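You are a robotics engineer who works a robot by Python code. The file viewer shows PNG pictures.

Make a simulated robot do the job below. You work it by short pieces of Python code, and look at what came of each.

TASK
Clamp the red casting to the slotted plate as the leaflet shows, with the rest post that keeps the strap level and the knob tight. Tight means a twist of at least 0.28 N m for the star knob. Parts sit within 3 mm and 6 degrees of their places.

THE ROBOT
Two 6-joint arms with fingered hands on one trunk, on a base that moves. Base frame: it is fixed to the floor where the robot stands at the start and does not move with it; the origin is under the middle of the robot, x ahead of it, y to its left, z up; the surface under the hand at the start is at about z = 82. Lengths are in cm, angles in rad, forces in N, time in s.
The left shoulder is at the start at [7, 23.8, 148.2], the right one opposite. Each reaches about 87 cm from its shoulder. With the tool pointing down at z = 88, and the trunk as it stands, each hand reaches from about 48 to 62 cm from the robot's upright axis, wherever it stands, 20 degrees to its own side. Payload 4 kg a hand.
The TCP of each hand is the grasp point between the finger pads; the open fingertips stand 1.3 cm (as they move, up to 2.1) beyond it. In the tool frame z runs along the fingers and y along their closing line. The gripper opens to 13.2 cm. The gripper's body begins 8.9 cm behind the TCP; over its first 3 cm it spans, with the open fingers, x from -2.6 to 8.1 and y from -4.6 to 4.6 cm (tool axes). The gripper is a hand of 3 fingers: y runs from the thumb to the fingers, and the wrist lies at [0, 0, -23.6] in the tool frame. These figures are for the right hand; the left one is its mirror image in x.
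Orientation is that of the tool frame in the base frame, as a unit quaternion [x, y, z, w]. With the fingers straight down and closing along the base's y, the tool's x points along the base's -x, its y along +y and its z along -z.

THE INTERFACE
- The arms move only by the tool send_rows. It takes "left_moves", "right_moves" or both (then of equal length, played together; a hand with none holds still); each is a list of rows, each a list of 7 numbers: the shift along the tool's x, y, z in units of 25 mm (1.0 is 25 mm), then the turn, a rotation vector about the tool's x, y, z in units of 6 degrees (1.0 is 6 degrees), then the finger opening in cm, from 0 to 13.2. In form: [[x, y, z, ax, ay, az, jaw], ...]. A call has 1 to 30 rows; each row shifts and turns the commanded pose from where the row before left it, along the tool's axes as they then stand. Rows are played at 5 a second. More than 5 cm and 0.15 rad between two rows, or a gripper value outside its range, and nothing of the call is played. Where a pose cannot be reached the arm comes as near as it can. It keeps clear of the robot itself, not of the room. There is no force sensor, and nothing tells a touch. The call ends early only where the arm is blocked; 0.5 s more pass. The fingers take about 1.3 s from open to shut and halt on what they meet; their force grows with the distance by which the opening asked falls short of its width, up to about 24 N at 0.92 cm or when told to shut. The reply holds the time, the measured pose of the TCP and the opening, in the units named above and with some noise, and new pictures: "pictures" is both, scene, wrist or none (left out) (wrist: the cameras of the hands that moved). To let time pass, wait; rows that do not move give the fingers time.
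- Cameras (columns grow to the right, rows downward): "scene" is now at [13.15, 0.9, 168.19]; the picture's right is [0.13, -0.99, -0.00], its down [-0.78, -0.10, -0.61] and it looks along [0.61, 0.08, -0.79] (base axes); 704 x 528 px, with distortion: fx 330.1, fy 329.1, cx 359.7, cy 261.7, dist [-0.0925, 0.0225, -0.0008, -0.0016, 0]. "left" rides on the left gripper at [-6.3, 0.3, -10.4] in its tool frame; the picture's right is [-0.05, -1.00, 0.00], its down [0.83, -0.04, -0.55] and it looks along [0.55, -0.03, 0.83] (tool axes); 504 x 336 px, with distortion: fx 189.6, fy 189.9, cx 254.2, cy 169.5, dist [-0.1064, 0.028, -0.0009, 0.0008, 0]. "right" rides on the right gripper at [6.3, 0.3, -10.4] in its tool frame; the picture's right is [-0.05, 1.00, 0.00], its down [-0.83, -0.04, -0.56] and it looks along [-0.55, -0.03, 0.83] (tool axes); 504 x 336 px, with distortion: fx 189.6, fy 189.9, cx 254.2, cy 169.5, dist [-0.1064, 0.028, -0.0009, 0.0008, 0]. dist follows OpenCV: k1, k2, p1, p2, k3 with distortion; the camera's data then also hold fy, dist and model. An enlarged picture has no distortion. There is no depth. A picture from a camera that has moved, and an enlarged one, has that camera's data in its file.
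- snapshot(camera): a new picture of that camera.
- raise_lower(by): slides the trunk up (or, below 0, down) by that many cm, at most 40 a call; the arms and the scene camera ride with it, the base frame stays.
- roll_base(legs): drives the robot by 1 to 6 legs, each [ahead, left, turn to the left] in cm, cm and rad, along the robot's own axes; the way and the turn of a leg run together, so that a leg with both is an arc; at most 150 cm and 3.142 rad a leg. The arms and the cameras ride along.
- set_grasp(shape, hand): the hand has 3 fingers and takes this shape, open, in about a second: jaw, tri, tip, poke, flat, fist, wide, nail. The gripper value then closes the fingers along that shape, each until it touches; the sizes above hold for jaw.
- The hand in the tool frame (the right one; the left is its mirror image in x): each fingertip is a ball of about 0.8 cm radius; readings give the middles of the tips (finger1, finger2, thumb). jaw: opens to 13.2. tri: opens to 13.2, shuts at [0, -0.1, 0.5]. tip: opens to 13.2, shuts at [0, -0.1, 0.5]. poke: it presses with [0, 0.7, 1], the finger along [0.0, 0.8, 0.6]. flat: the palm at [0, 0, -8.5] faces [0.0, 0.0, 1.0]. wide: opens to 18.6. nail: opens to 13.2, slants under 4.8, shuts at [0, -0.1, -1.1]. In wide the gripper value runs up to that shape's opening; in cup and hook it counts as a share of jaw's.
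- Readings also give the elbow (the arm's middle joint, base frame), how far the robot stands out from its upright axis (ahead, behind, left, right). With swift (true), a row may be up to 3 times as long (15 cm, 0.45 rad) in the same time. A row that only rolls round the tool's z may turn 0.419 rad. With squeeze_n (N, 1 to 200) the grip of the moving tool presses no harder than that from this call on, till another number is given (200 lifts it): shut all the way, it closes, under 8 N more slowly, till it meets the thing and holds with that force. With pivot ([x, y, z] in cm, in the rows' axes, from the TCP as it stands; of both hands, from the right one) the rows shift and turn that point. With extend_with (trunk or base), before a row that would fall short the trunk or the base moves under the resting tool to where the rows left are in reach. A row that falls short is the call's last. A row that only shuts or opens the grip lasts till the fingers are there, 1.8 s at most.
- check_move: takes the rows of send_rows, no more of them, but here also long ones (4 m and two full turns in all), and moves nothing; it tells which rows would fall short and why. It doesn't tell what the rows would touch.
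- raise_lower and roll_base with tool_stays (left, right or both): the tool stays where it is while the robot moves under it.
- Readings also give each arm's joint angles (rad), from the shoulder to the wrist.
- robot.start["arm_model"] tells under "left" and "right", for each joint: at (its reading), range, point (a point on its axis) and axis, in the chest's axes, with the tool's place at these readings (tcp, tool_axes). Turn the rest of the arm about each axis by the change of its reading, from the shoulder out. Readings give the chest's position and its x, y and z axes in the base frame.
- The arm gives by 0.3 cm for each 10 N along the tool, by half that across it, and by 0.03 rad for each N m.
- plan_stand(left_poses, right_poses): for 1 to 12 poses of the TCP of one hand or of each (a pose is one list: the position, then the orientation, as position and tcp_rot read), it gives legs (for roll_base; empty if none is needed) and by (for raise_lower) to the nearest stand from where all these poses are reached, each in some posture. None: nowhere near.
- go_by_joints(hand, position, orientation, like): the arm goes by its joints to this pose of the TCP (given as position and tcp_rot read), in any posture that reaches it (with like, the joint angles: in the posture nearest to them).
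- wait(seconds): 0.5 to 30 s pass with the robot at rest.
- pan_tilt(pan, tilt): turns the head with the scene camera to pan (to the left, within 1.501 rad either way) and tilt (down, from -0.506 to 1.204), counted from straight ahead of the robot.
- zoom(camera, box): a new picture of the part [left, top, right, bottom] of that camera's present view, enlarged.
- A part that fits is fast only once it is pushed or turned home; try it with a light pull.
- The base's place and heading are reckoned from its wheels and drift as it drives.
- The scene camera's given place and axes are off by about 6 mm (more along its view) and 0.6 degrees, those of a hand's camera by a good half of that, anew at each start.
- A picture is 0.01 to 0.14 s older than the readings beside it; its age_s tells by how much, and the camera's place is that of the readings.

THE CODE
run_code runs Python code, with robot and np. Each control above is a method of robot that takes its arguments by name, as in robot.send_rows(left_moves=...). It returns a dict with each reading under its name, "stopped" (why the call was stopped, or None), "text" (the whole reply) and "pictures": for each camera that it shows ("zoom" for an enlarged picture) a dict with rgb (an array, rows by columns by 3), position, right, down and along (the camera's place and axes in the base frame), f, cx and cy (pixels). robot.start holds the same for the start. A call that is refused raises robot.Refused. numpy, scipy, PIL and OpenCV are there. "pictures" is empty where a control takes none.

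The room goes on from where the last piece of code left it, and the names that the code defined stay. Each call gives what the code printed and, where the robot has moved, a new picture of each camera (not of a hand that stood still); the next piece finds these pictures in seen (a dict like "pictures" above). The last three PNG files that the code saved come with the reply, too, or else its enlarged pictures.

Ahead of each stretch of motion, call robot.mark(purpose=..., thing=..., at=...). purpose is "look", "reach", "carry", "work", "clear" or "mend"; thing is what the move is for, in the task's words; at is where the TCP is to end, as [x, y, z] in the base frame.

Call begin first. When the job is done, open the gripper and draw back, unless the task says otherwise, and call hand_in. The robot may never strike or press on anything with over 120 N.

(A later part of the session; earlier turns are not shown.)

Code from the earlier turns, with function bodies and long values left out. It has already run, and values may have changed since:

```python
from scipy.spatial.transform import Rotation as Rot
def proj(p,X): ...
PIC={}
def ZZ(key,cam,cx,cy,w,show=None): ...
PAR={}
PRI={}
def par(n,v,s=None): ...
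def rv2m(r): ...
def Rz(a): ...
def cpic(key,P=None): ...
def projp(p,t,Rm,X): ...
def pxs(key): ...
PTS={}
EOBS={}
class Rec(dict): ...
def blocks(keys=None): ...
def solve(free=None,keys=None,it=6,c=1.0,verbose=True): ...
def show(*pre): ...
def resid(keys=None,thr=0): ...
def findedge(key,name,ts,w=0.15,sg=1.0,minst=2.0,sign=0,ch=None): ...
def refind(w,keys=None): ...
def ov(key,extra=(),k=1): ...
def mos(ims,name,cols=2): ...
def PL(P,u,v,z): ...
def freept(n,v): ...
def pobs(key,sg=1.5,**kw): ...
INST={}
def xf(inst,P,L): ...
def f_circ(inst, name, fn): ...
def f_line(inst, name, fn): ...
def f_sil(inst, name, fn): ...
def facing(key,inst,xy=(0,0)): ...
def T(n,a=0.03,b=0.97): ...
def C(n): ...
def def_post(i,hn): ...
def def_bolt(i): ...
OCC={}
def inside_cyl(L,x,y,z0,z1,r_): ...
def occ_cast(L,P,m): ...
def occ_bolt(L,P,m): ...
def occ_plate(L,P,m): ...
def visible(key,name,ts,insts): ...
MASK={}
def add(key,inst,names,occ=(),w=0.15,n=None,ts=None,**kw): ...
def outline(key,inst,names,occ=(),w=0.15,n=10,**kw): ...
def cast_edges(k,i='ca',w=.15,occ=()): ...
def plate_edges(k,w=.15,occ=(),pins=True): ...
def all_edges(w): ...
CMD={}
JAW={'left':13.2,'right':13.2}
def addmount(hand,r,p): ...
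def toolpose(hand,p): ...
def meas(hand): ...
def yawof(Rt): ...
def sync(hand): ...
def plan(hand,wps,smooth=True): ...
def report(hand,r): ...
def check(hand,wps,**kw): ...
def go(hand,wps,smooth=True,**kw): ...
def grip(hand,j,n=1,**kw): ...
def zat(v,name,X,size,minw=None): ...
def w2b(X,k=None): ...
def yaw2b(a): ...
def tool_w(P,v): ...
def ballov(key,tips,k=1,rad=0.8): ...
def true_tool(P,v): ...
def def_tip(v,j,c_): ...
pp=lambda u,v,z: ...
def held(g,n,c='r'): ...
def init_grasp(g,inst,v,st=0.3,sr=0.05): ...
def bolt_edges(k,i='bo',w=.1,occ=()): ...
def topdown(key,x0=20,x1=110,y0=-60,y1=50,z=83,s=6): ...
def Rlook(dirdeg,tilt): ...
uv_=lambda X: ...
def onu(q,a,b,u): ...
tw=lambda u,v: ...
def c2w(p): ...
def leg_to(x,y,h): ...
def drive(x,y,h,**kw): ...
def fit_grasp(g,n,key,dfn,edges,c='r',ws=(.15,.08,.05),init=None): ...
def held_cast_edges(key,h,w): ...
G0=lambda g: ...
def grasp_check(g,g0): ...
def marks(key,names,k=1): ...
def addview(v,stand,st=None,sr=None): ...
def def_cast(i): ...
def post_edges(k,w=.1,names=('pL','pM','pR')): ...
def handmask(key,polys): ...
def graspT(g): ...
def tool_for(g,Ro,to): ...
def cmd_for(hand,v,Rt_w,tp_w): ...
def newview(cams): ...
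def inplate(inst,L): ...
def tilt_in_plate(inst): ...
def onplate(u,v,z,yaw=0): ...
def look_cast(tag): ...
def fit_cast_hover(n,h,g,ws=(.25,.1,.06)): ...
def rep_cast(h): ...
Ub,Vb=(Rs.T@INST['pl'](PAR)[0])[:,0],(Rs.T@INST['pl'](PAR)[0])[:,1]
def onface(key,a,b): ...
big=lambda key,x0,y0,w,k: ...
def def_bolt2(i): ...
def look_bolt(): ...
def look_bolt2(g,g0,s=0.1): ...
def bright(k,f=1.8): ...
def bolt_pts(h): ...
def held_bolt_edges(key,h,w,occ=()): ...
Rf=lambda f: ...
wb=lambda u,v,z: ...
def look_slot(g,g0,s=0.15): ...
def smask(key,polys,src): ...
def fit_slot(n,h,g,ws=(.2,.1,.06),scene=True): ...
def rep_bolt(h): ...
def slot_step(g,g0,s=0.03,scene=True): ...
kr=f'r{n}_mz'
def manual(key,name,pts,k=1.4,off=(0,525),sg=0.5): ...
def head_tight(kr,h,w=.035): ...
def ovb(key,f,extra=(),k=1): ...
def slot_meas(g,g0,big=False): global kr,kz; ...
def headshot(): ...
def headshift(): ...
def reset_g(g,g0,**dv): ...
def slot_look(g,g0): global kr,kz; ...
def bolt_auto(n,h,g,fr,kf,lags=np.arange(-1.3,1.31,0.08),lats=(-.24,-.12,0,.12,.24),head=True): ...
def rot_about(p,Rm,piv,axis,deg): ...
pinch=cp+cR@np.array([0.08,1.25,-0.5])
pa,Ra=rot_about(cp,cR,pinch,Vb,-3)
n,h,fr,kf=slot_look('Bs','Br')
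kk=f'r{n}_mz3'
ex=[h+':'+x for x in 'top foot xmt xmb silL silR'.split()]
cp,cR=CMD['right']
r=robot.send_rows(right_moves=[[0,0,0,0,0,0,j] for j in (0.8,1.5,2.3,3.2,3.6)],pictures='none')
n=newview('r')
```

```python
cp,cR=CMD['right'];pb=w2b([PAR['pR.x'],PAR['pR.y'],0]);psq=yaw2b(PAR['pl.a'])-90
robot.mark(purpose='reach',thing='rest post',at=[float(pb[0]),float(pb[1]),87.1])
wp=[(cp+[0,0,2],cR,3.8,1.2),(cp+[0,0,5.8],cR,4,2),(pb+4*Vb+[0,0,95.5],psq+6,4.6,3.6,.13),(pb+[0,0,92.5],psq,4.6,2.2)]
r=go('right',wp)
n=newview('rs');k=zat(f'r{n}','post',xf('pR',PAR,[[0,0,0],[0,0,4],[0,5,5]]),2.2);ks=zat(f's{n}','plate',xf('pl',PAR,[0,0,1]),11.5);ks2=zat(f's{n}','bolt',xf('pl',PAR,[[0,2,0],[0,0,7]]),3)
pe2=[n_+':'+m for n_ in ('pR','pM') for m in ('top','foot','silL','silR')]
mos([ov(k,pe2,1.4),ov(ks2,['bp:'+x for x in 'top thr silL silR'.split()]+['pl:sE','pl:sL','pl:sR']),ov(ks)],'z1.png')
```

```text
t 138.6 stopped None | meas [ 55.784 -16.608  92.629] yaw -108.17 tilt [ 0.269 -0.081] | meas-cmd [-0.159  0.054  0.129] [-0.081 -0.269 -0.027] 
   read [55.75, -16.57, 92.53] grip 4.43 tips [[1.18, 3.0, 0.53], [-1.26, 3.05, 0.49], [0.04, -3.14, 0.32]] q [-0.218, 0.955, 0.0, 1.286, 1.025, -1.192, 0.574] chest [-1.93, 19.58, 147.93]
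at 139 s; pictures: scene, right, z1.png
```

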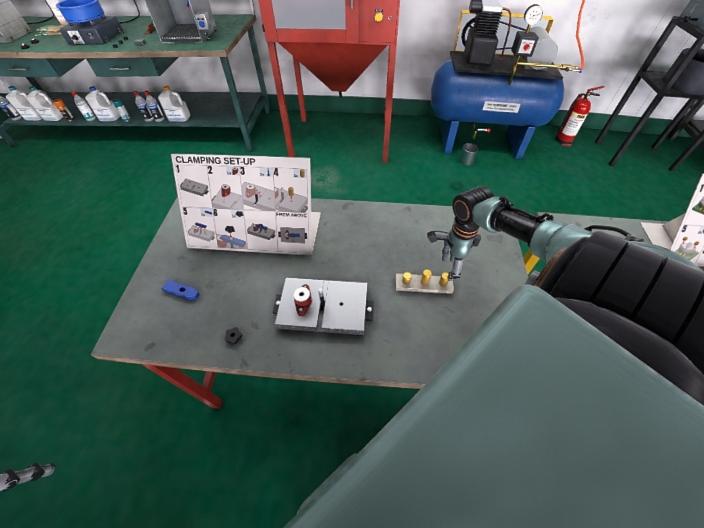

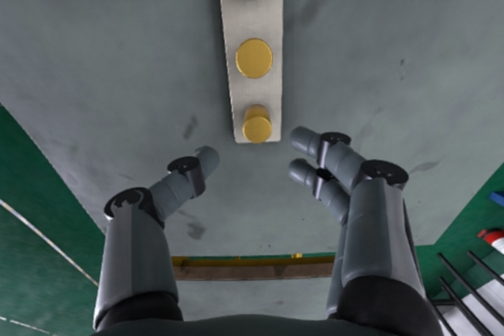

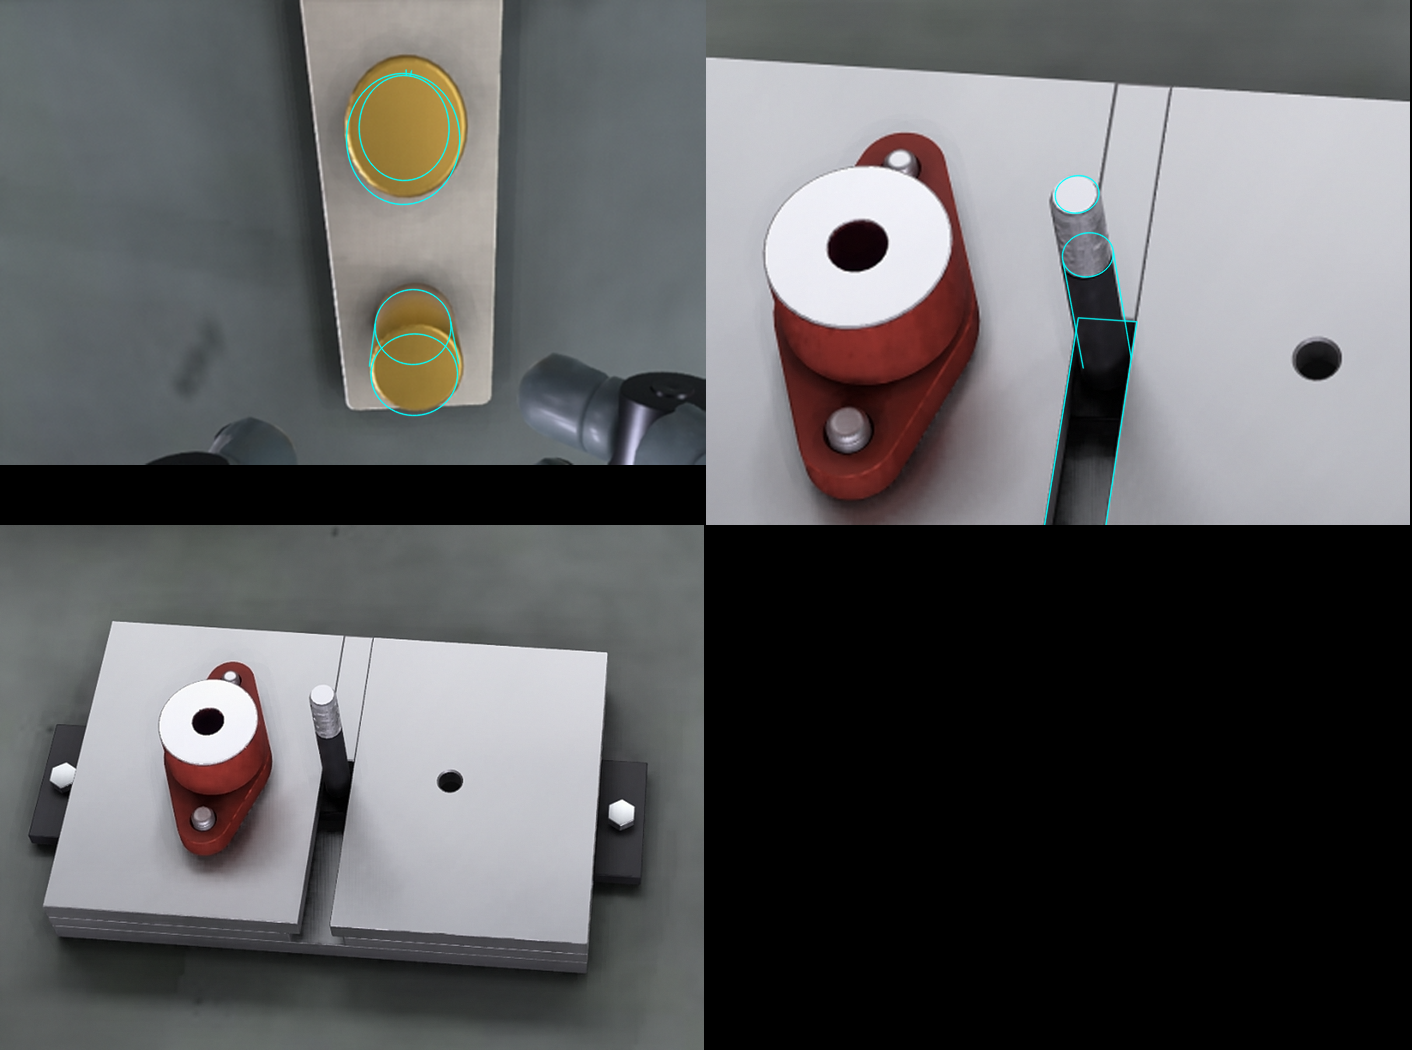

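```python
YEL=[.6,.4,-1]
def def_post2(i,hn):
    def_post(i,hn);f_circ(i,'rim',lambda P:(0,0,P[hn]-0.1,P['Q.r']));f_circ(i,'face',lambda P:(0,0,P[hn],P['Q.rf']))
    OCC[i]=lambda L,P,m:inside_cyl(L,0,0,0,P[hn]-.1,P['Q.r']+m)
par('Q.rf',1.08,.1)
for nm in ('pL','pM','pR'): def_post2(nm,nm+'.len')
def post_close(k,i,w,occ=()):
    outline(k,i,'rim foot',occ,w=w,n=36,ch=YEL);add(k,i,'silL silR',occ,w=w,n=8,ch=YEL)
kf=lambda kk:kk==k;fr=lambda m:m.startswith(f'vr{n}.')
for w in (.35,.2,.1,.05):
    post_close(k,'pR',w);post_close(k,'pM',w);solve(fr,kf,c=2,verbose=False)
add(k,'pR','face',w=.06,n=30,sg=2);solve(lambda m:fr(m) or m=='Q.rf',kf);show(f'vr{n}','Q.')
plate_edges(ks,w=.1,occ=('bp',),pins=False);add(ks2,'bp','top thr silL silR',('pl',),w=.06,n=16);solve(lambda m:m.startswith((f'vs{n}.','bp.')),lambda kk:kk in(ks,ks2));show('bp')
Rt,tp=true_tool(PAR,f'r{n}');print('post top in tool',(xf('pR',PAR,[0,0,PAR['pR.len']])-tp)@Rt)
for c_,v_ in dict(x=0,y=0.2,z=3.15,a=0,rx=0,ry=0).items(): par('Pa.'+c_,v_,0.3 if c_ in 'xyz' else 0.1)
Rq=Rz(PAR['pl.a']-np.pi/2);p1,R1=cmd_for('right',f'r{n}',*tool_for('Pa',Rq,INST['pR'](PAR)[1]));print(p1,yawof(R1))
im1=ov(k,k=1.4)
r=go('right',[(p1+[0,0,2.5],R1,4.4,1.6),(p1+[0,0,.5],R1,4.0,1.1),(p1,R1,3.4,1)],pictures='none')
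n=newview('r');k=zat(f'r{n}','post',xf('pR',PAR,[[0,0,0],[0,0,4],[0,4,5]]),2.0)
kf=lambda kk:kk==k;fr=lambda m:m.startswith(f'vr{n}.')
for w in (.2,.1,.05):
    post_close(k,'pR',w);post_close(k,'pM',w);add(k,'pR','face',w=min(w,.06),n=30,sg=2);solve(fr,kf,c=2,verbose=False)
Rt,tp=true_tool(PAR,f'r{n}');print('post foot in tool',(xf('pR',PAR,[0,0,0])-tp)@Rt,'grip level',(xf('pR',PAR,[0,0,2.7])-tp)@Rt)
mos([im1,ov(k,k=1.4)],'z1.png')
```

```text
solve: params 7 cost 5.4 iters 3 step 0.0001
vr42.t0=-0.0395(0.033) vr42.r0=-0.0022(0.002) vr42.t1=0.1002(0.035) vr42.r1=-0.0007(0.0017) vr42.t2=0.161(0.022) vr42.r2=-0.0004(0.0022)
Q.rt=1.16(0.005) Q.r=1.227(0.0025) Q.z=1.562(0.023) Q.rf=1.127(0.016)
solve: params 12 cost 19.3 iters 4 step 0.0005
bp.u=0.0222(0.079) bp.v=0.0115(0.029) bp.z=-1.999(0.03) bp.rx=-0.0018(0.0041) bp.ry=0.0001(0.0095) bp.a=-0(0.03)
post top in tool [0.201 0.208 4.595]
[ 56.027 -16.489  87.046] -108.11440077777517
t 140.1 stopped None | meas [ 55.946 -16.367  86.982] yaw -108.23 tilt [-0.374 -0.045] | meas-cmd [-0.081  0.122 -0.064] [-0.228  0.194 -0.116] 
   read [56.11, -16.24, 87.02] grip 3.29 tips [[1.2, 2.22, 0.43], [-1.16, 2.28, 0.38], [-0.06, -2.09, 0.26]] q [-0.059, 0.789, 0.0, 1.047, 0.885, -1.161, 0.424] chest [-1.91, 19.62, 147.93]
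post foot in tool [-0.133  0.175  3.104] grip level [-0.143  0.163  0.404]
at 140 s; pictures: scene, right, z1.png
```

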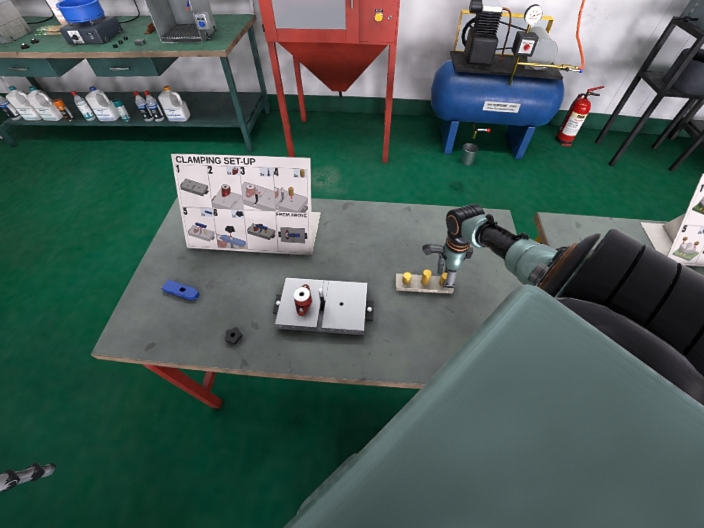

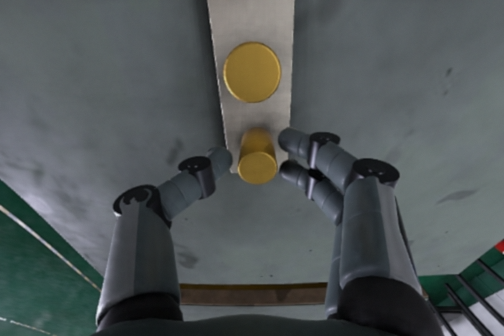

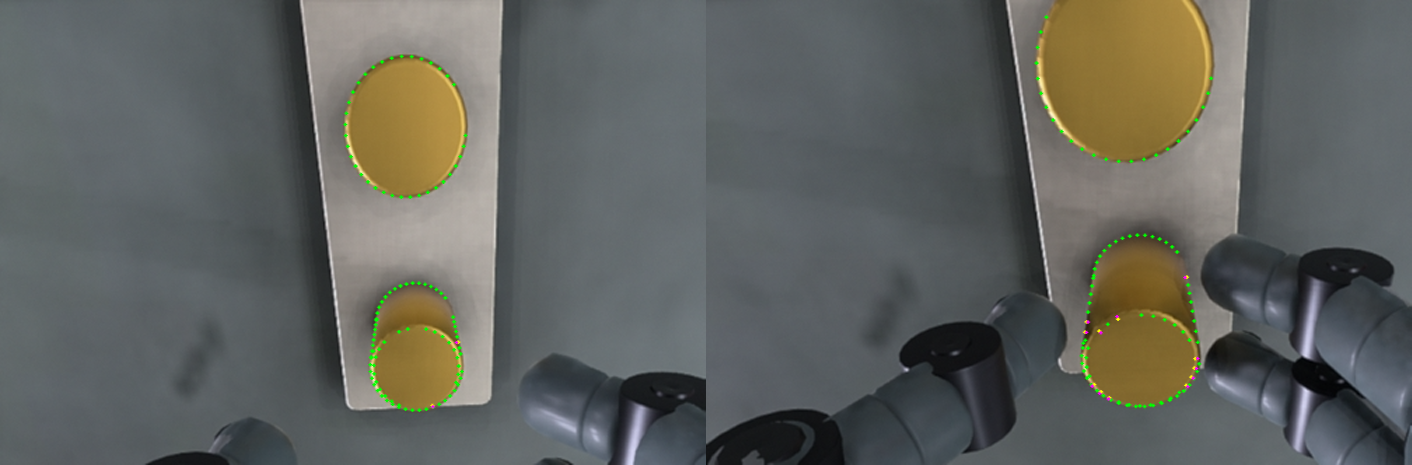

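```python
cp,cR=CMD['right'];b=cp+cR@np.array([-0.13,0,0])
r=go('right',[(b,cR,2.7,1),(b,cR,2.1,1),(b,cR,1.55,1),(b,cR,1.55,1)],smooth=False,pictures='none')
FM_POST=[[(0,335),(100,335),(112,195),(150,178),(184,172),(186,155),(215,152),(222,143),(240,146),(243,160),(238,178),(226,182),(222,198),(178,225),(190,335)],[(268,128),(285,124),(305,132),(332,131),(335,147),(354,156),(392,160),(398,185),(440,335),(315,335),(322,225),(298,198),(276,184),(278,160),(270,148)]]
def look_post(g,g0,s=.2,ws=(.15,.08,.04)):
    n=newview('r');Rt,tp=true_tool(PAR,f'r{n}');k=zat(f'r{n}','held',tp+np.array([Rt@[0,.2,3],Rt@[0,.2,-1]]),1.7);handmask(k,FM_POST)
    for c_,v_ in G0(g0).items(): par(f'{g}.{c_}',v_,s if c_ in 'xyz' else (0.05 if c_!='a' else 0))
    h=held(g,n);def_post2(h,'pR.len')
    for w in ws:
        post_close(k,h,w);add(k,h,'face',w=min(w,.06),n=30,sg=2);solve(lambda m:m.startswith(g+'.'),lambda kk:kk==k,c=2,verbose=False)
    show(g+'.');return n,k,h
n,k,h=look_post('Pb','Pa');mos([ov(k,k=1.4)],'z1.png')
```

```text
t 141.8 stopped None | meas [ 56.054 -16.452  87.05 ] yaw -108.27 tilt [-0.302  0.034] | meas-cmd [0.068 0.161 0.004] [-0.149  0.121 -0.155] 
   read [56.01, -16.5, 87.02] grip 2.06 tips [[1.19, 1.49, 0.41], [-1.23, 1.68, 0.5], [-0.04, -1.57, 0.27]] q [-0.063, 0.792, 0.0, 1.047, 0.89, -1.157, 0.422] chest [-1.91, 19.6, 147.93]
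Pb.x=0.0662(0.013) Pb.y=0.1581(0.008) Pb.z=2.998(0.032) Pb.a=0(0) Pb.rx=0.0096(0.0029) Pb.ry=-0.0056(0.0045)
at 142 s; pictures: scene, right, z1.png
```

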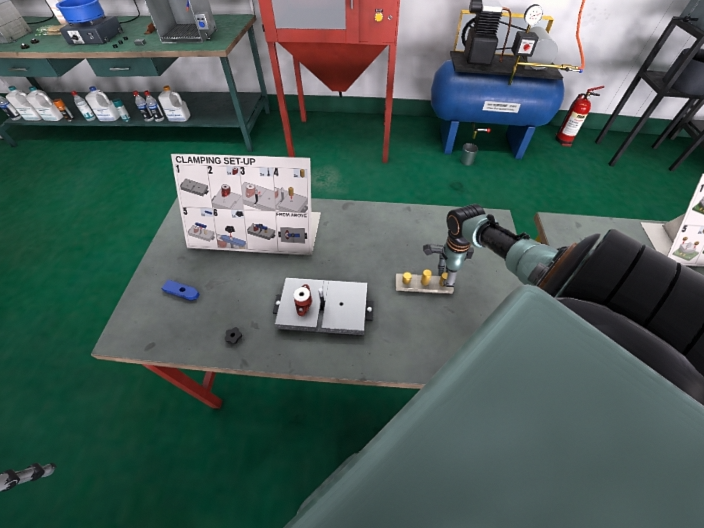

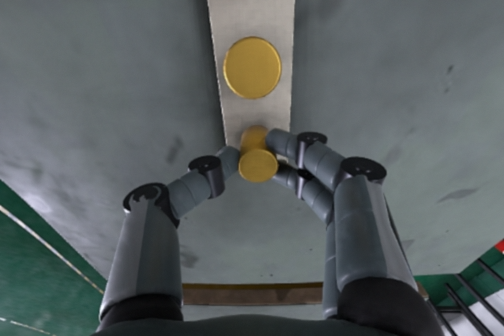

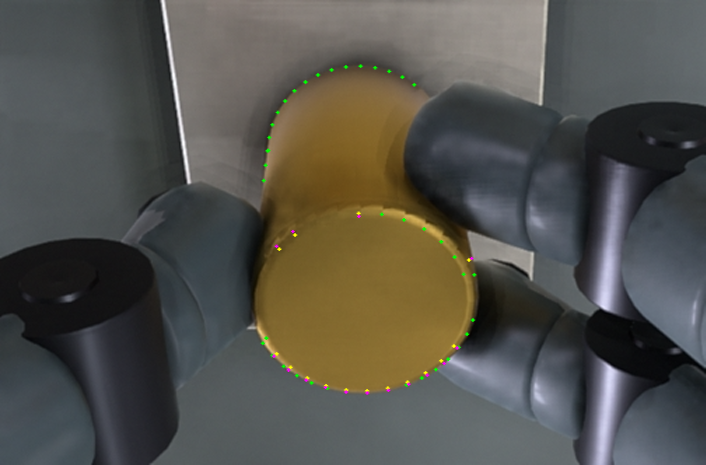

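```python
cp,cR=CMD['right'];hole_b=w2b(PL(PAR,0,PAR['pl.vh'],3.1))
robot.mark(purpose='carry',thing='rest post',at=[float(x) for x in hole_b])
r=go('right',[(cp+[0,0,1.4],cR,1.55,.45),(cp+[0,0,3.5],cR,1.55,1.1),(cp+[0,0,7.5],cR,1.55,2)],pictures='none')
n,k,h=look_post('Pc','Pb');addview(f's{n}',6);PIC[f's{n}_full']=robot.snapshot(camera='scene')['pictures']['scene']
ks=zat(f's{n}','held',xf(h,PAR,[[0,0,-1],[0,0,4]]),2.5,minw=40);kp=zat(f's{n}','posts',xf('pM',PAR,[0,0,1]),8)
mos([ov(k,k=1.4),ov(ks,[h+':'+x for x in ('foot','rim','silL','silR')]),ov(kp,[n_+':'+m for n_ in ('pL','pM') for m in ('rim','foot')]+['pR:foot'])],'z1.png')
```

```text
t 143.9 stopped None | meas [ 55.877 -16.419  94.813] yaw -108.20 tilt [-0.339 -0.109] | meas-cmd [-0.11   0.194  0.267] [-0.291  0.158 -0.083] 
   read [55.93, -16.33, 94.66] grip 1.95 tips [[1.23, 1.57, 0.45], [-1.26, 1.79, 0.46], [-0.04, -1.57, 0.27]] q [-0.255, 1.021, 0.0, 1.349, 1.084, -1.21, 0.62] chest [-1.91, 19.58, 147.93]
Pc.x=0.0932(0.014) Pc.y=0.1747(0.0084) Pc.z=2.927(0.031) Pc.a=0(0) Pc.rx=0.0097(0.003) Pc.ry=-0.0293(0.0042)
at 144 s; pictures: scene, right, z1.png
```

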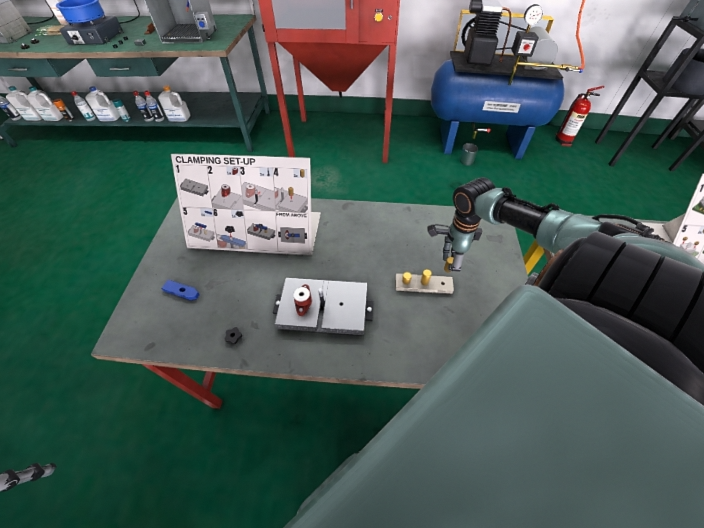

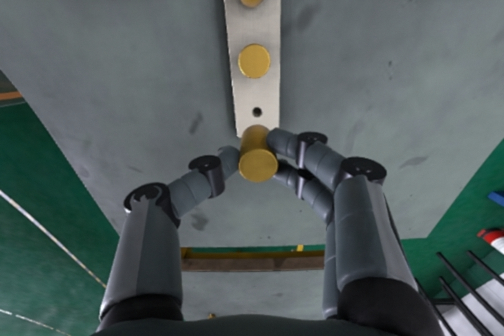

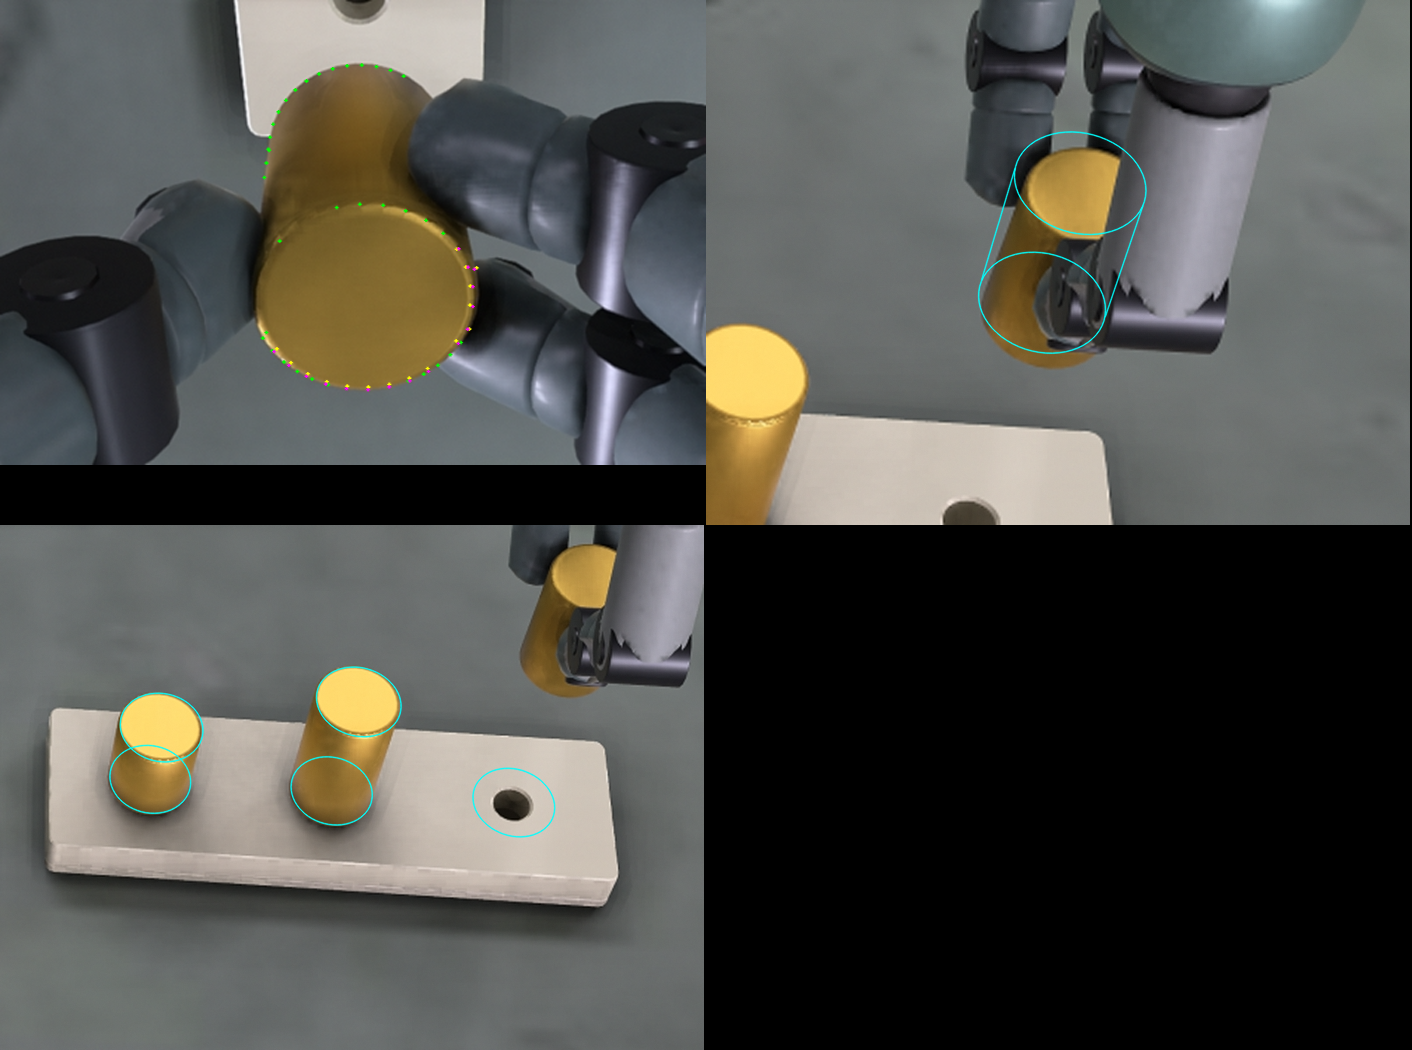

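```python
par('Q.rc',1.25,0.02)
def def_post3(i,hn):
    f_circ(i,'foot',lambda P:(0,0,0.05,P['Q.rc']));f_sil(i,'sil',lambda P:(0,0,0.2,P[hn]-0.2,P['Q.rc']));f_circ(i,'rim',lambda P:(0,0,P[hn]-0.1,P['Q.rc']));f_circ(i,'face',lambda P:(0,0,P[hn],P['Q.rf']))
    OCC[i]=lambda L,P,m:inside_cyl(L,0,0,0,P[hn]-.1,P['Q.rc']+m)
PAR['Q.rf']=1.15;def_post3(h,'pR.len');PRI['Pc.z']=(3.2,.1)
for w in (.08,.04):
    post_close(k,h,w);add(k,h,'face',w=min(w,.06),n=30,sg=2);solve(lambda m:m.startswith('Pc.') or m=='Q.rf',lambda kk:kk==k,c=2,verbose=False)
show('Pc','Q.')
Rq,tq=onplate(PAR['pl.uh'],PAR['pl.vh'],2.1,-90);p1,R1=cmd_for('right',f'r{n}',*tool_for('Pc',Rq,tq));p1=p1+[-0.1,0.1,0.15];print(p1,np.degrees(R1[:2,2]))
cp,cR=CMD['right']
r=go('right',[(p1-3.5*Vb+[0,0,4.5],R1,1.55,3.2),(p1+[0,0,1.5],R1,1.55,1.8),(p1,R1,1.55,.8)])
def look_post_plate(g,g0):
    n=newview('rs');Rt,tp=true_tool(PAR,f'r{n}');k=zat(f'r{n}','held',tp+np.array([Rt@[0,.2,3],Rt@[0,.2,-1]]),1.7)
    ZZ(f'r{n}_plateA','right',165,80,230);ZZ(f'r{n}_plateB','right',345,80,230)
    for kk in ('held','plateA','plateB'): handmask(f'r{n}_{kk}',FM_POST)
    for c_,v_ in G0(g0).items(): par(f'{g}.{c_}',v_,.1 if c_ in 'xyz' else (0.03 if c_!='a' else 0))
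    h=held(g,n);def_post3(h,'pR.len');zat(f's{n}','plate',xf('pl',PAR,[0,0,1]),11.5);zat(f's{n}','held',xf(h,PAR,[[0,0,-2],[0,0,4]]),2.2,minw=40);return n,h
n,h=look_post_plate('Pd','Pc')
ex=[h+':'+x for x in ('foot','rim','silL','silR')]+['pl:'+x for x in 'nL nR sL sR sE hole far left right'.split()]+['bp:top']
mos([ov(f'r{n}_plateA',ex,1.4),ov(f'r{n}_plateB',ex,1.4),ov(f's{n}_plate',ex),ov(f's{n}_held',ex)],'z1.png')
```

```text
Pc.x=-0.0065(0.015) Pc.y=0.1762(0.0086) Pc.z=3.177(0.036) Pc.a=0(0) Pc.rx=0.0069(0.0029) Pc.ry=-0.0103(0.0047)
Q.rt=1.16(0.005) Q.r=1.227(0.0025) Q.z=1.562(0.023) Q.rf=1.196(0.009) Q.rc=1.25(0)
[55.391 14.242 90.613] [0.717 0.728]
t 147.7 stopped None | meas [55.23  14.395 90.628] yaw -108.12 tilt [0.843 0.739] | meas-cmd [-0.161  0.153  0.015] [ 0.011 -0.124 -0.065] 
   read [55.24, 14.53, 90.5] grip 1.95 tips [[1.2, 1.65, 0.36], [-1.26, 1.79, 0.46], [-0.04, -1.57, 0.27]] q [0.188, 0.208, 0.0, 1.363, 0.209, -1.534, 0.778] chest [-2.0, 19.71, 147.84]
at 148 s; pictures: scene, right, z1.png
```

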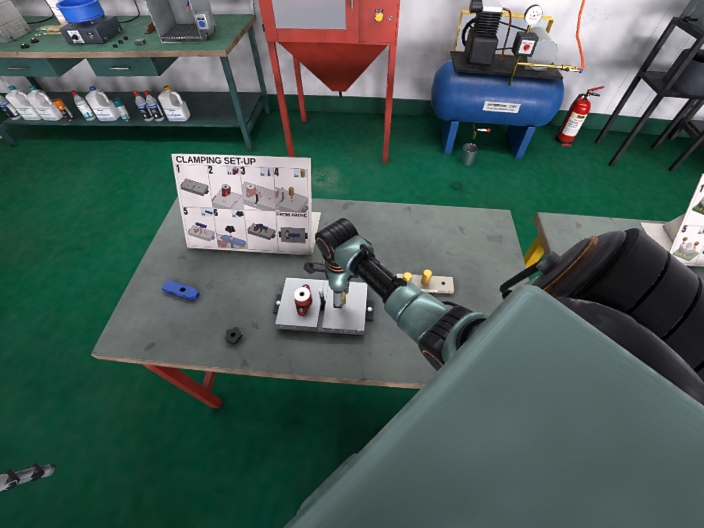

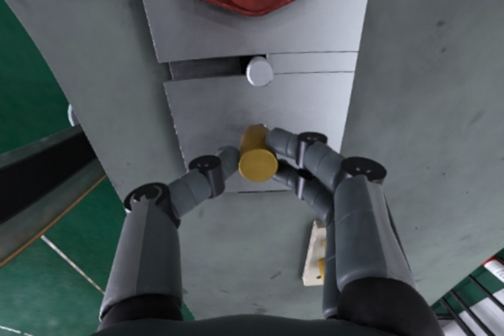

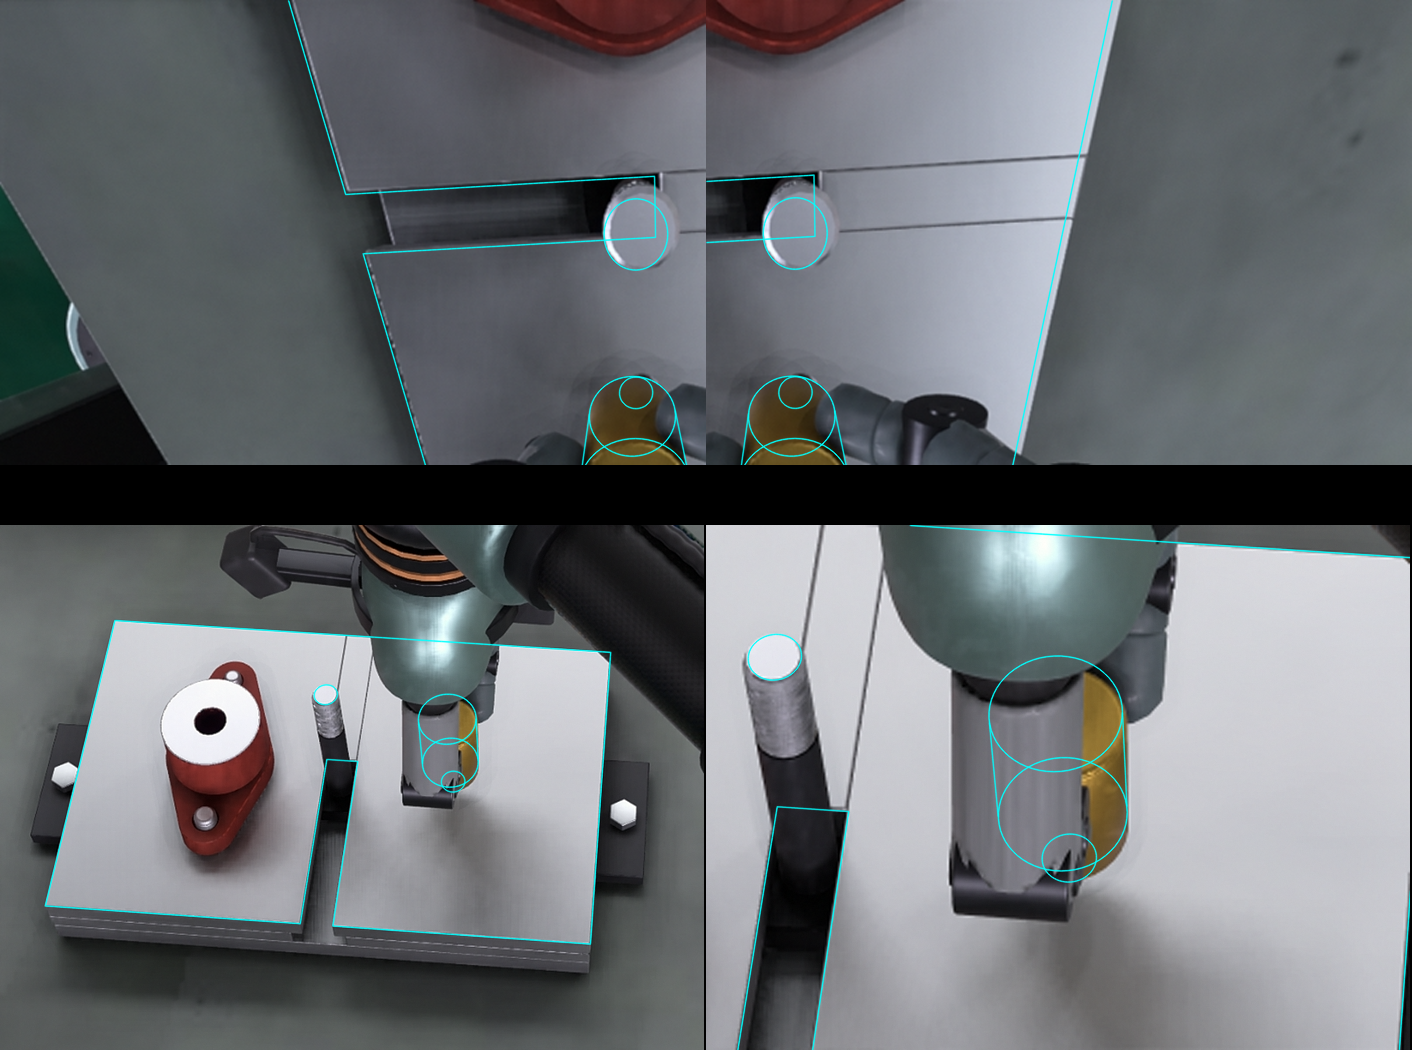

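```python
par('pl.ro',0.6,.1);f_circ('pl','holeo',lambda P:(P['pl.uh'],P['pl.vh'],0,P['pl.ro']));f_circ('pl','holei',lambda P:(P['pl.uh'],P['pl.vh'],-0.06,P['pl.rh']))
for kk in [kk for kk in EOBS if kk[1]=='pl:hole']: EOBS.pop(kk)
hk=['s42_bolt','s1_slot','s17_plate','r18_plateA','r19_plateA','r20_plateA','r26_plateC','r27_plateC','r39_plateA','r40_plateA']
hk=[x for x in hk if x in PIC]
for kk in hk: add(kk,'pl','holei',w=.05,n=24,sign=0,sg=1.5);
solve(lambda m:m in('pl.uh','pl.vh','pl.rh'),lambda kk:kk in hk);show('pl.uh','pl.vh','pl.rh')
def hole_crop(kk,half=60):
    c=proj(cpic(kk),PTS['hole'](PAR))[0];s=PIC[kk]['f']/np.linalg.norm(cpic(kk)['position']-PTS['hole'](PAR));kx=min(8,110/s/.6*.8)
    im=ovb(kk,1,['pl:holeo'],kx);x,y=(c*kx).astype(int);return im[max(0,y-130):y+130,max(0,x-130):x+130]
mos([hole_crop(x) for x in hk],'z2.png',5)
def fit_post_plate(n,h,g,ws=(.25,.12,.06),sy=0):
    kf=lambda k:k.split('_')[0] in (f'r{n}',f's{n}');fr=lambda m:m.startswith((g+'.',f'vr{n}.',f'vs{n}.'))
    MASK[f's{n}_plate']=[[(200,0),(704,0),(704,270+sy),(610,190+sy),(520,110+sy),(505,200+sy),(400,290+sy),(365,130+sy),(210,90+sy)]]
    MASK[f's{n}_held']=[[(0,0),(704,0),(704,60),(480,60),(470,200),(392,205),(392,420),(0,420)]]
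    for w in ws:
        k=f'r{n}_held';post_close(k,h,min(w,.08));add(k,h,'face',w=.05,n=30,sg=2)
        for kk in ('plateA','plateB'): add(f'r{n}_{kk}','pl','nL nR far sL sR',('bp',h),w=w,n=24)
        add(f's{n}_plate','pl','nL nR far left right sL sR',('bp',),w=min(w,.1),n=24)
        if w<.2: post_close(f's{n}_held',h,w*1.5)
        solve(fr,kf,c=2 if w>.1 else 1,verbose=False)
def rep_post(h): print('spigot tip - hole',inplate(h,[0,0,-1.0])-[PAR['pl.uh'],PAR['pl.vh'],0],'foot',inplate(h,[0,0,0])-[PAR['pl.uh'],PAR['pl.vh'],0],'tilt',tilt_in_plate(h)[0])
fit_post_plate(n,h,'Pd');rep_post(h);show('Pd',f'vr{n}')
mos([ov(f'r{n}_plateA',k=1.4),ov(f'r{n}_held',['pl:holeo'],k=1.4),ov(f's{n}_plate'),ov(f's{n}_held')],'z1.png')
```

```text
solve: params 3 cost 61.3 iters 3 step 0.0007
pl.uh=-0.0023(0.0068)
pl.vh=-5.22(0.0068)
pl.rh=0.5372(0.0048)
spigot tip - hole [-0.289 -0.021  0.834] foot [-0.287 -0.036  1.834] tilt [ 0.108 -0.864]
Pd.x=-0.0022(0.01) Pd.y=0.1711(0.0079) Pd.z=3.216(0.021) Pd.a=0(0) Pd.rx=0.0093(0.0029) Pd.ry=-0.0012(0.0036)
vr46.t0=-0.0774(0.044) vr46.r0=-0.0007(0.0021) vr46.t1=-0.0104(0.031) vr46.r1=-0.0022(0.0021) vr46.t2=0.1473(0.019) vr46.r2=-0.0012(0.0016)
at 148 s; pictures: z2.png, z1.png
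```

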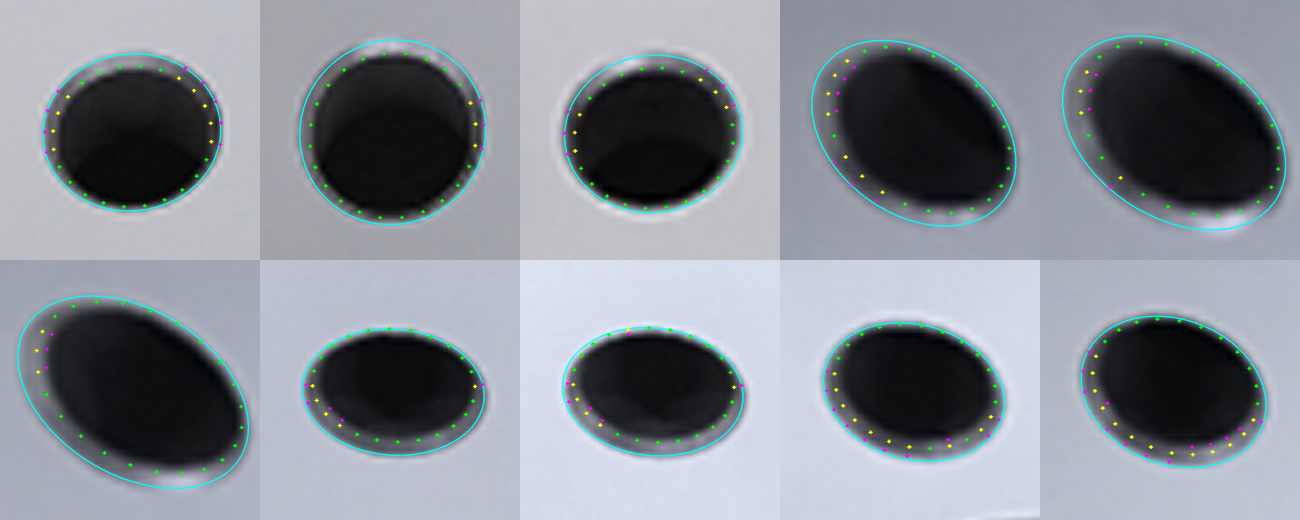

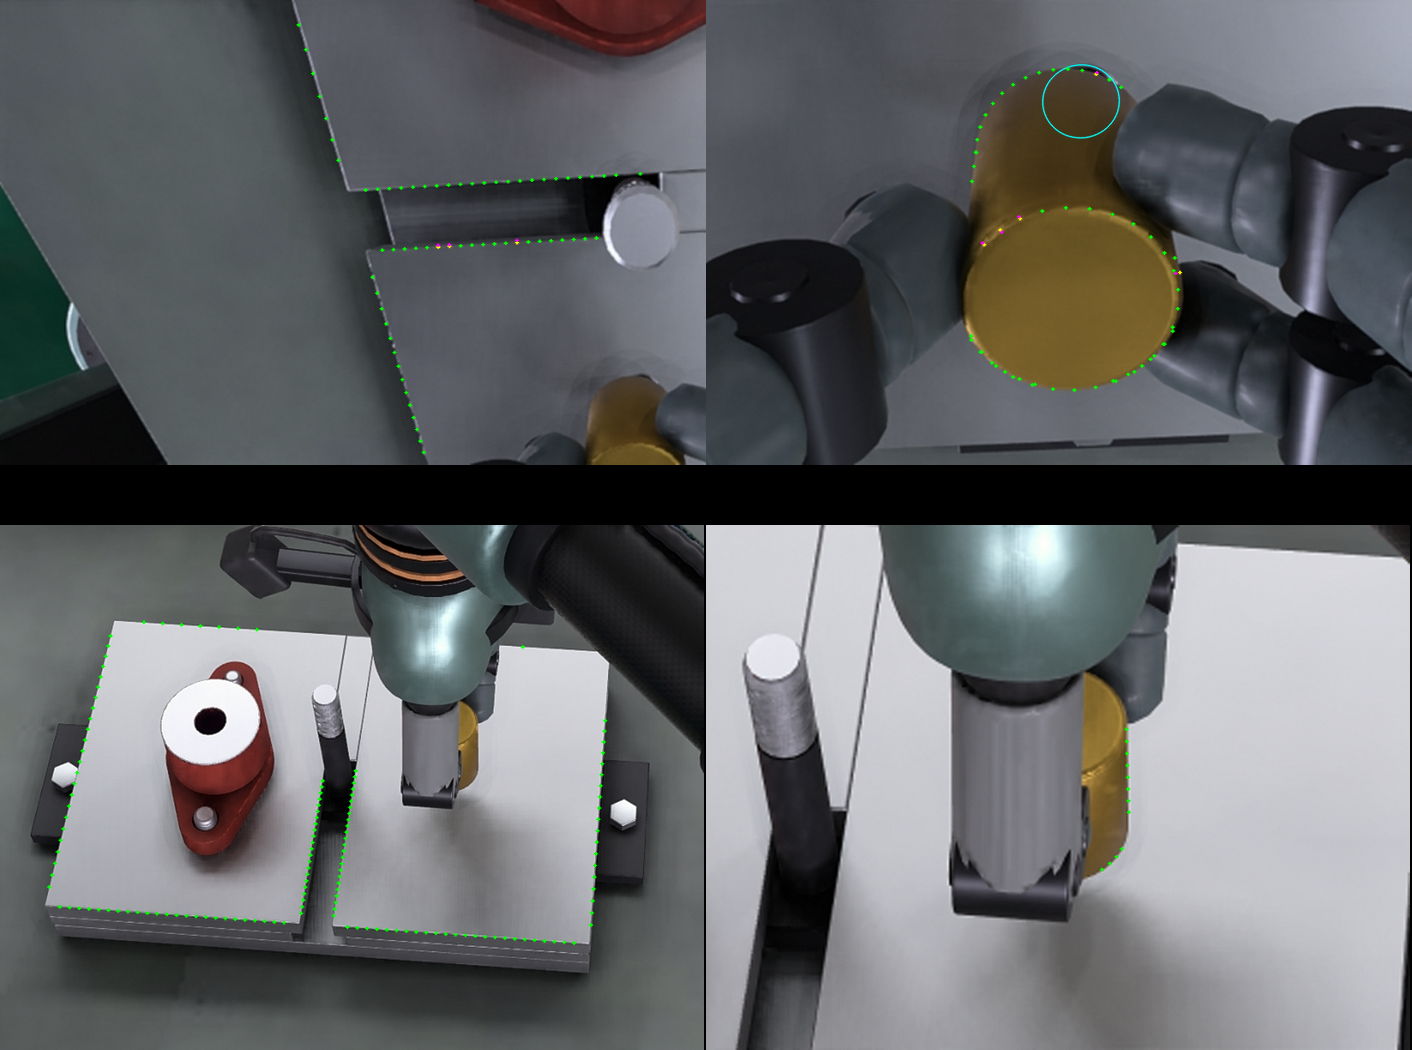

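```python
Rq,tq=onplate(PAR['pl.uh'],PAR['pl.vh'],1.45,-90);p1,R1=cmd_for('right',f'r{n}',*tool_for('Pd',Rq,tq));print(p1-CMD['right'][0])
r=go('right',[(p1+[0,0,.15],R1,1.55,.5),(p1,R1,1.55,.5),(p1,R1,1.55,.5)],smooth=False,pictures='none')
n,h=look_post_plate('Pe','Pd');PRI['Pe.z']=(PAR['Pd.z'],.03);fit_post_plate(n,h,'Pe',sy=5);rep_post(h);show('Pe')
mos([ov(f'r{n}_plateA',k=1.4),ov(f'r{n}_held',['pl:holeo'],k=1.4),ov(f's{n}_plate'),ov(f's{n}_held',[h+':foot',h+':rim'])],'z1.png')
```

```text
[ 0.293 -0.007 -0.384]
t 148.6 stopped None | meas [55.59  14.304 90.123] yaw -108.20 tilt [ 0.446 -0.342] | meas-cmd [-0.094  0.069 -0.106] [-0.214  0.104 -0.125] 
   read [55.55, 14.48, 90.08] grip 1.95 tips [[1.2, 1.65, 0.36], [-1.26, 1.79, 0.46], [-0.04, -1.57, 0.27]] q [0.211, 0.201, 0.0, 1.321, 0.187, -1.531, 0.773] chest [-2.01, 19.72, 147.84]
spigot tip - hole [ 0.151 -0.055  0.419] foot [ 0.152 -0.051  1.419] tilt [0.081 0.207]
Pe.x=0.0003(0.009) Pe.y=0.1723(0.0076) Pe.z=3.214(0.018) Pe.a=0(0) Pe.rx=0.0094(0.0027) Pe.ry=-0.0006(0.0033)
at 149 s; pictures: scene, right, z1.png
```

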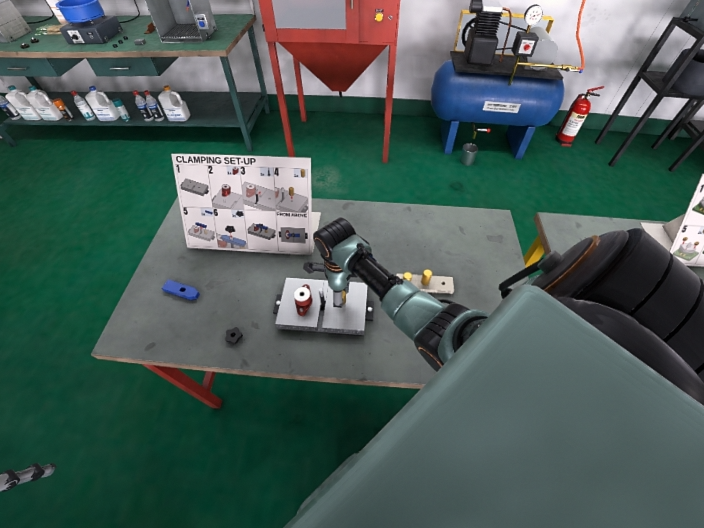

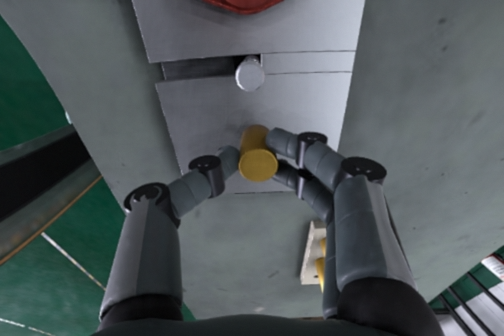

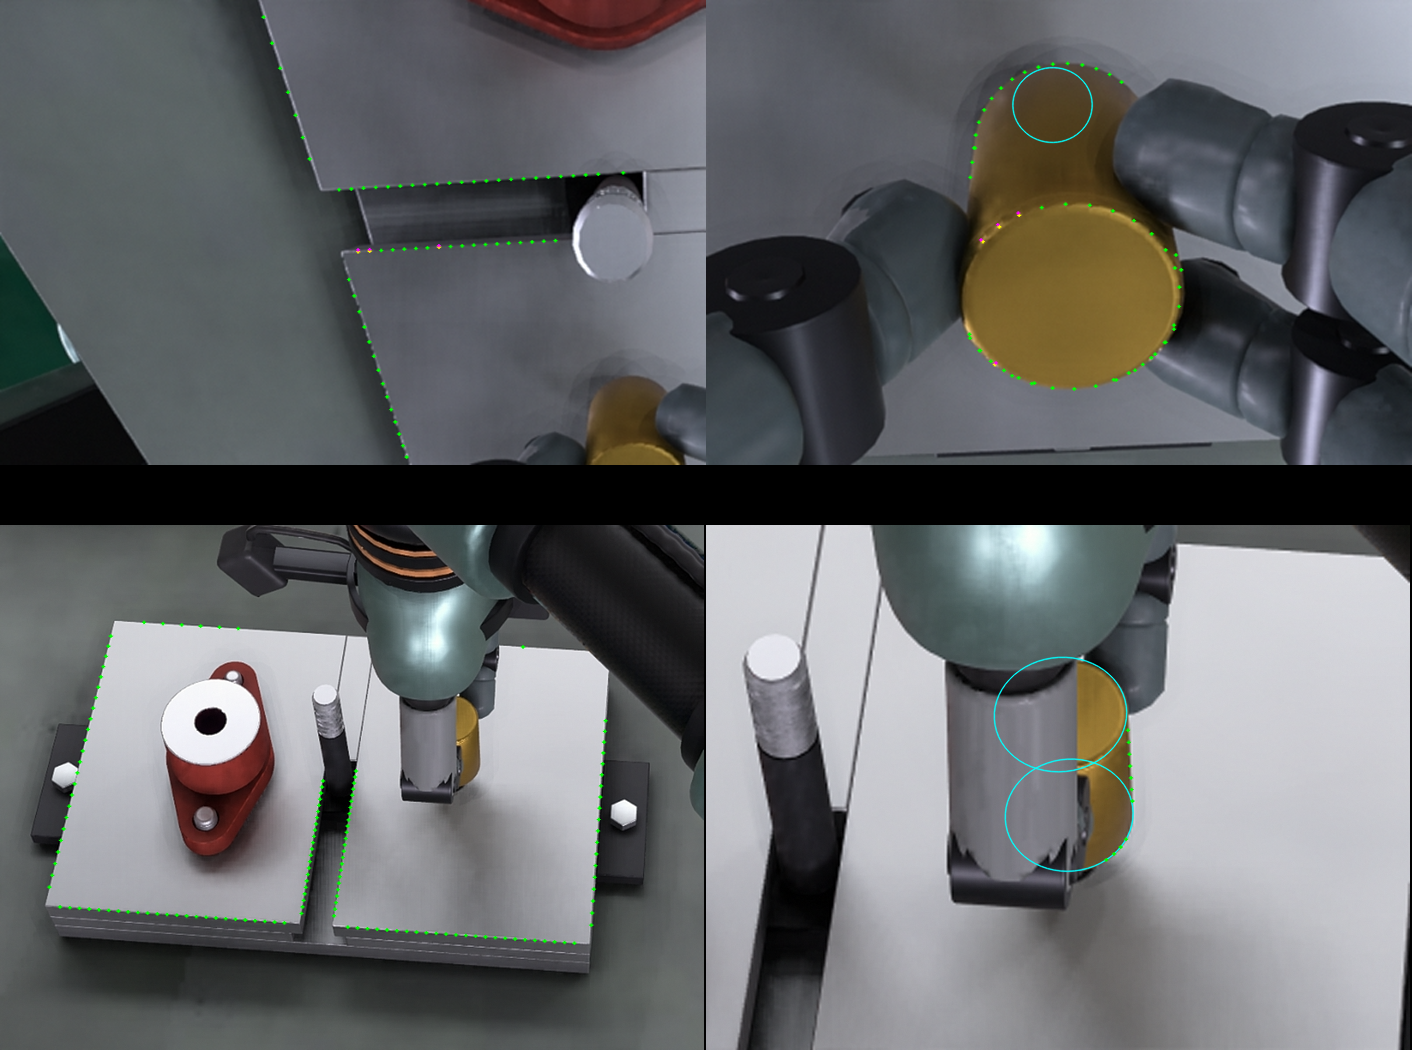

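```python
import inspect
p0,R0=CMD['right']
p1=p0-0.13*Ub+0.04*Vb
robot.mark(purpose='carry',thing='rest post',at=list(map(float,p1+[0,0,-1.45])))
r=go('right',[(p1+[0,0,-0.15],R0,1.55,0.1),(p1+[0,0,-0.85],R0,1.55,0.2)],smooth=False)
n,h=look_post_plate('Pf','Pe');fit_post_plate(n,h,'Pf',sy=0);rep_post(h);print(n,G0('Pe'),G0('Pf'))
mos([ov(f'r{n}_held',[h],1),ov(f's{n}_plate',['pl',h],1)],'a.png',2) if False else None
```

```text
t 150.3 stopped None | meas [55.553 14.321 89.481] yaw -108.26 tilt [ 0.509 -0.336] | meas-cmd [-0.02   0.008  0.102] [-0.208  0.041 -0.186] 
   read [55.47, 14.51, 89.51] grip 1.95 tips [[1.2, 1.65, 0.36], [-1.26, 1.79, 0.46], [-0.04, -1.57, 0.27]] q [0.213, 0.195, 0.0, 1.299, 0.183, -1.51, 0.77] chest [-2.01, 19.72, 147.84]
spigot tip - hole [ 0.026 -0.081 -0.178] foot [ 0.029 -0.076  0.822] tilt [0.155 0.266]
48 {'x': np.float64(0.0002726572561947537), 'y': np.float64(0.17230761558505645), 'z': np.float64(3.214141472300991), 'a': 0.0, 'rx': np.float64(0.0094340535465302), 'ry': np.float64(-0.0006187872488212316)} {'x': np.float64(-0.003312255458370586), 'y': np.float64(0.17316810320640988), 'z': np.float64(3.2135147503260098), 'a': 0.0, 'rx': np.float64(0.009811640277754633), 'ry': np.float64(-0.0013350355678356661)}
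at 150 s; pictures: scene, right, 625_zoom.png, 626_zoom.png, 627_zoom.png
```

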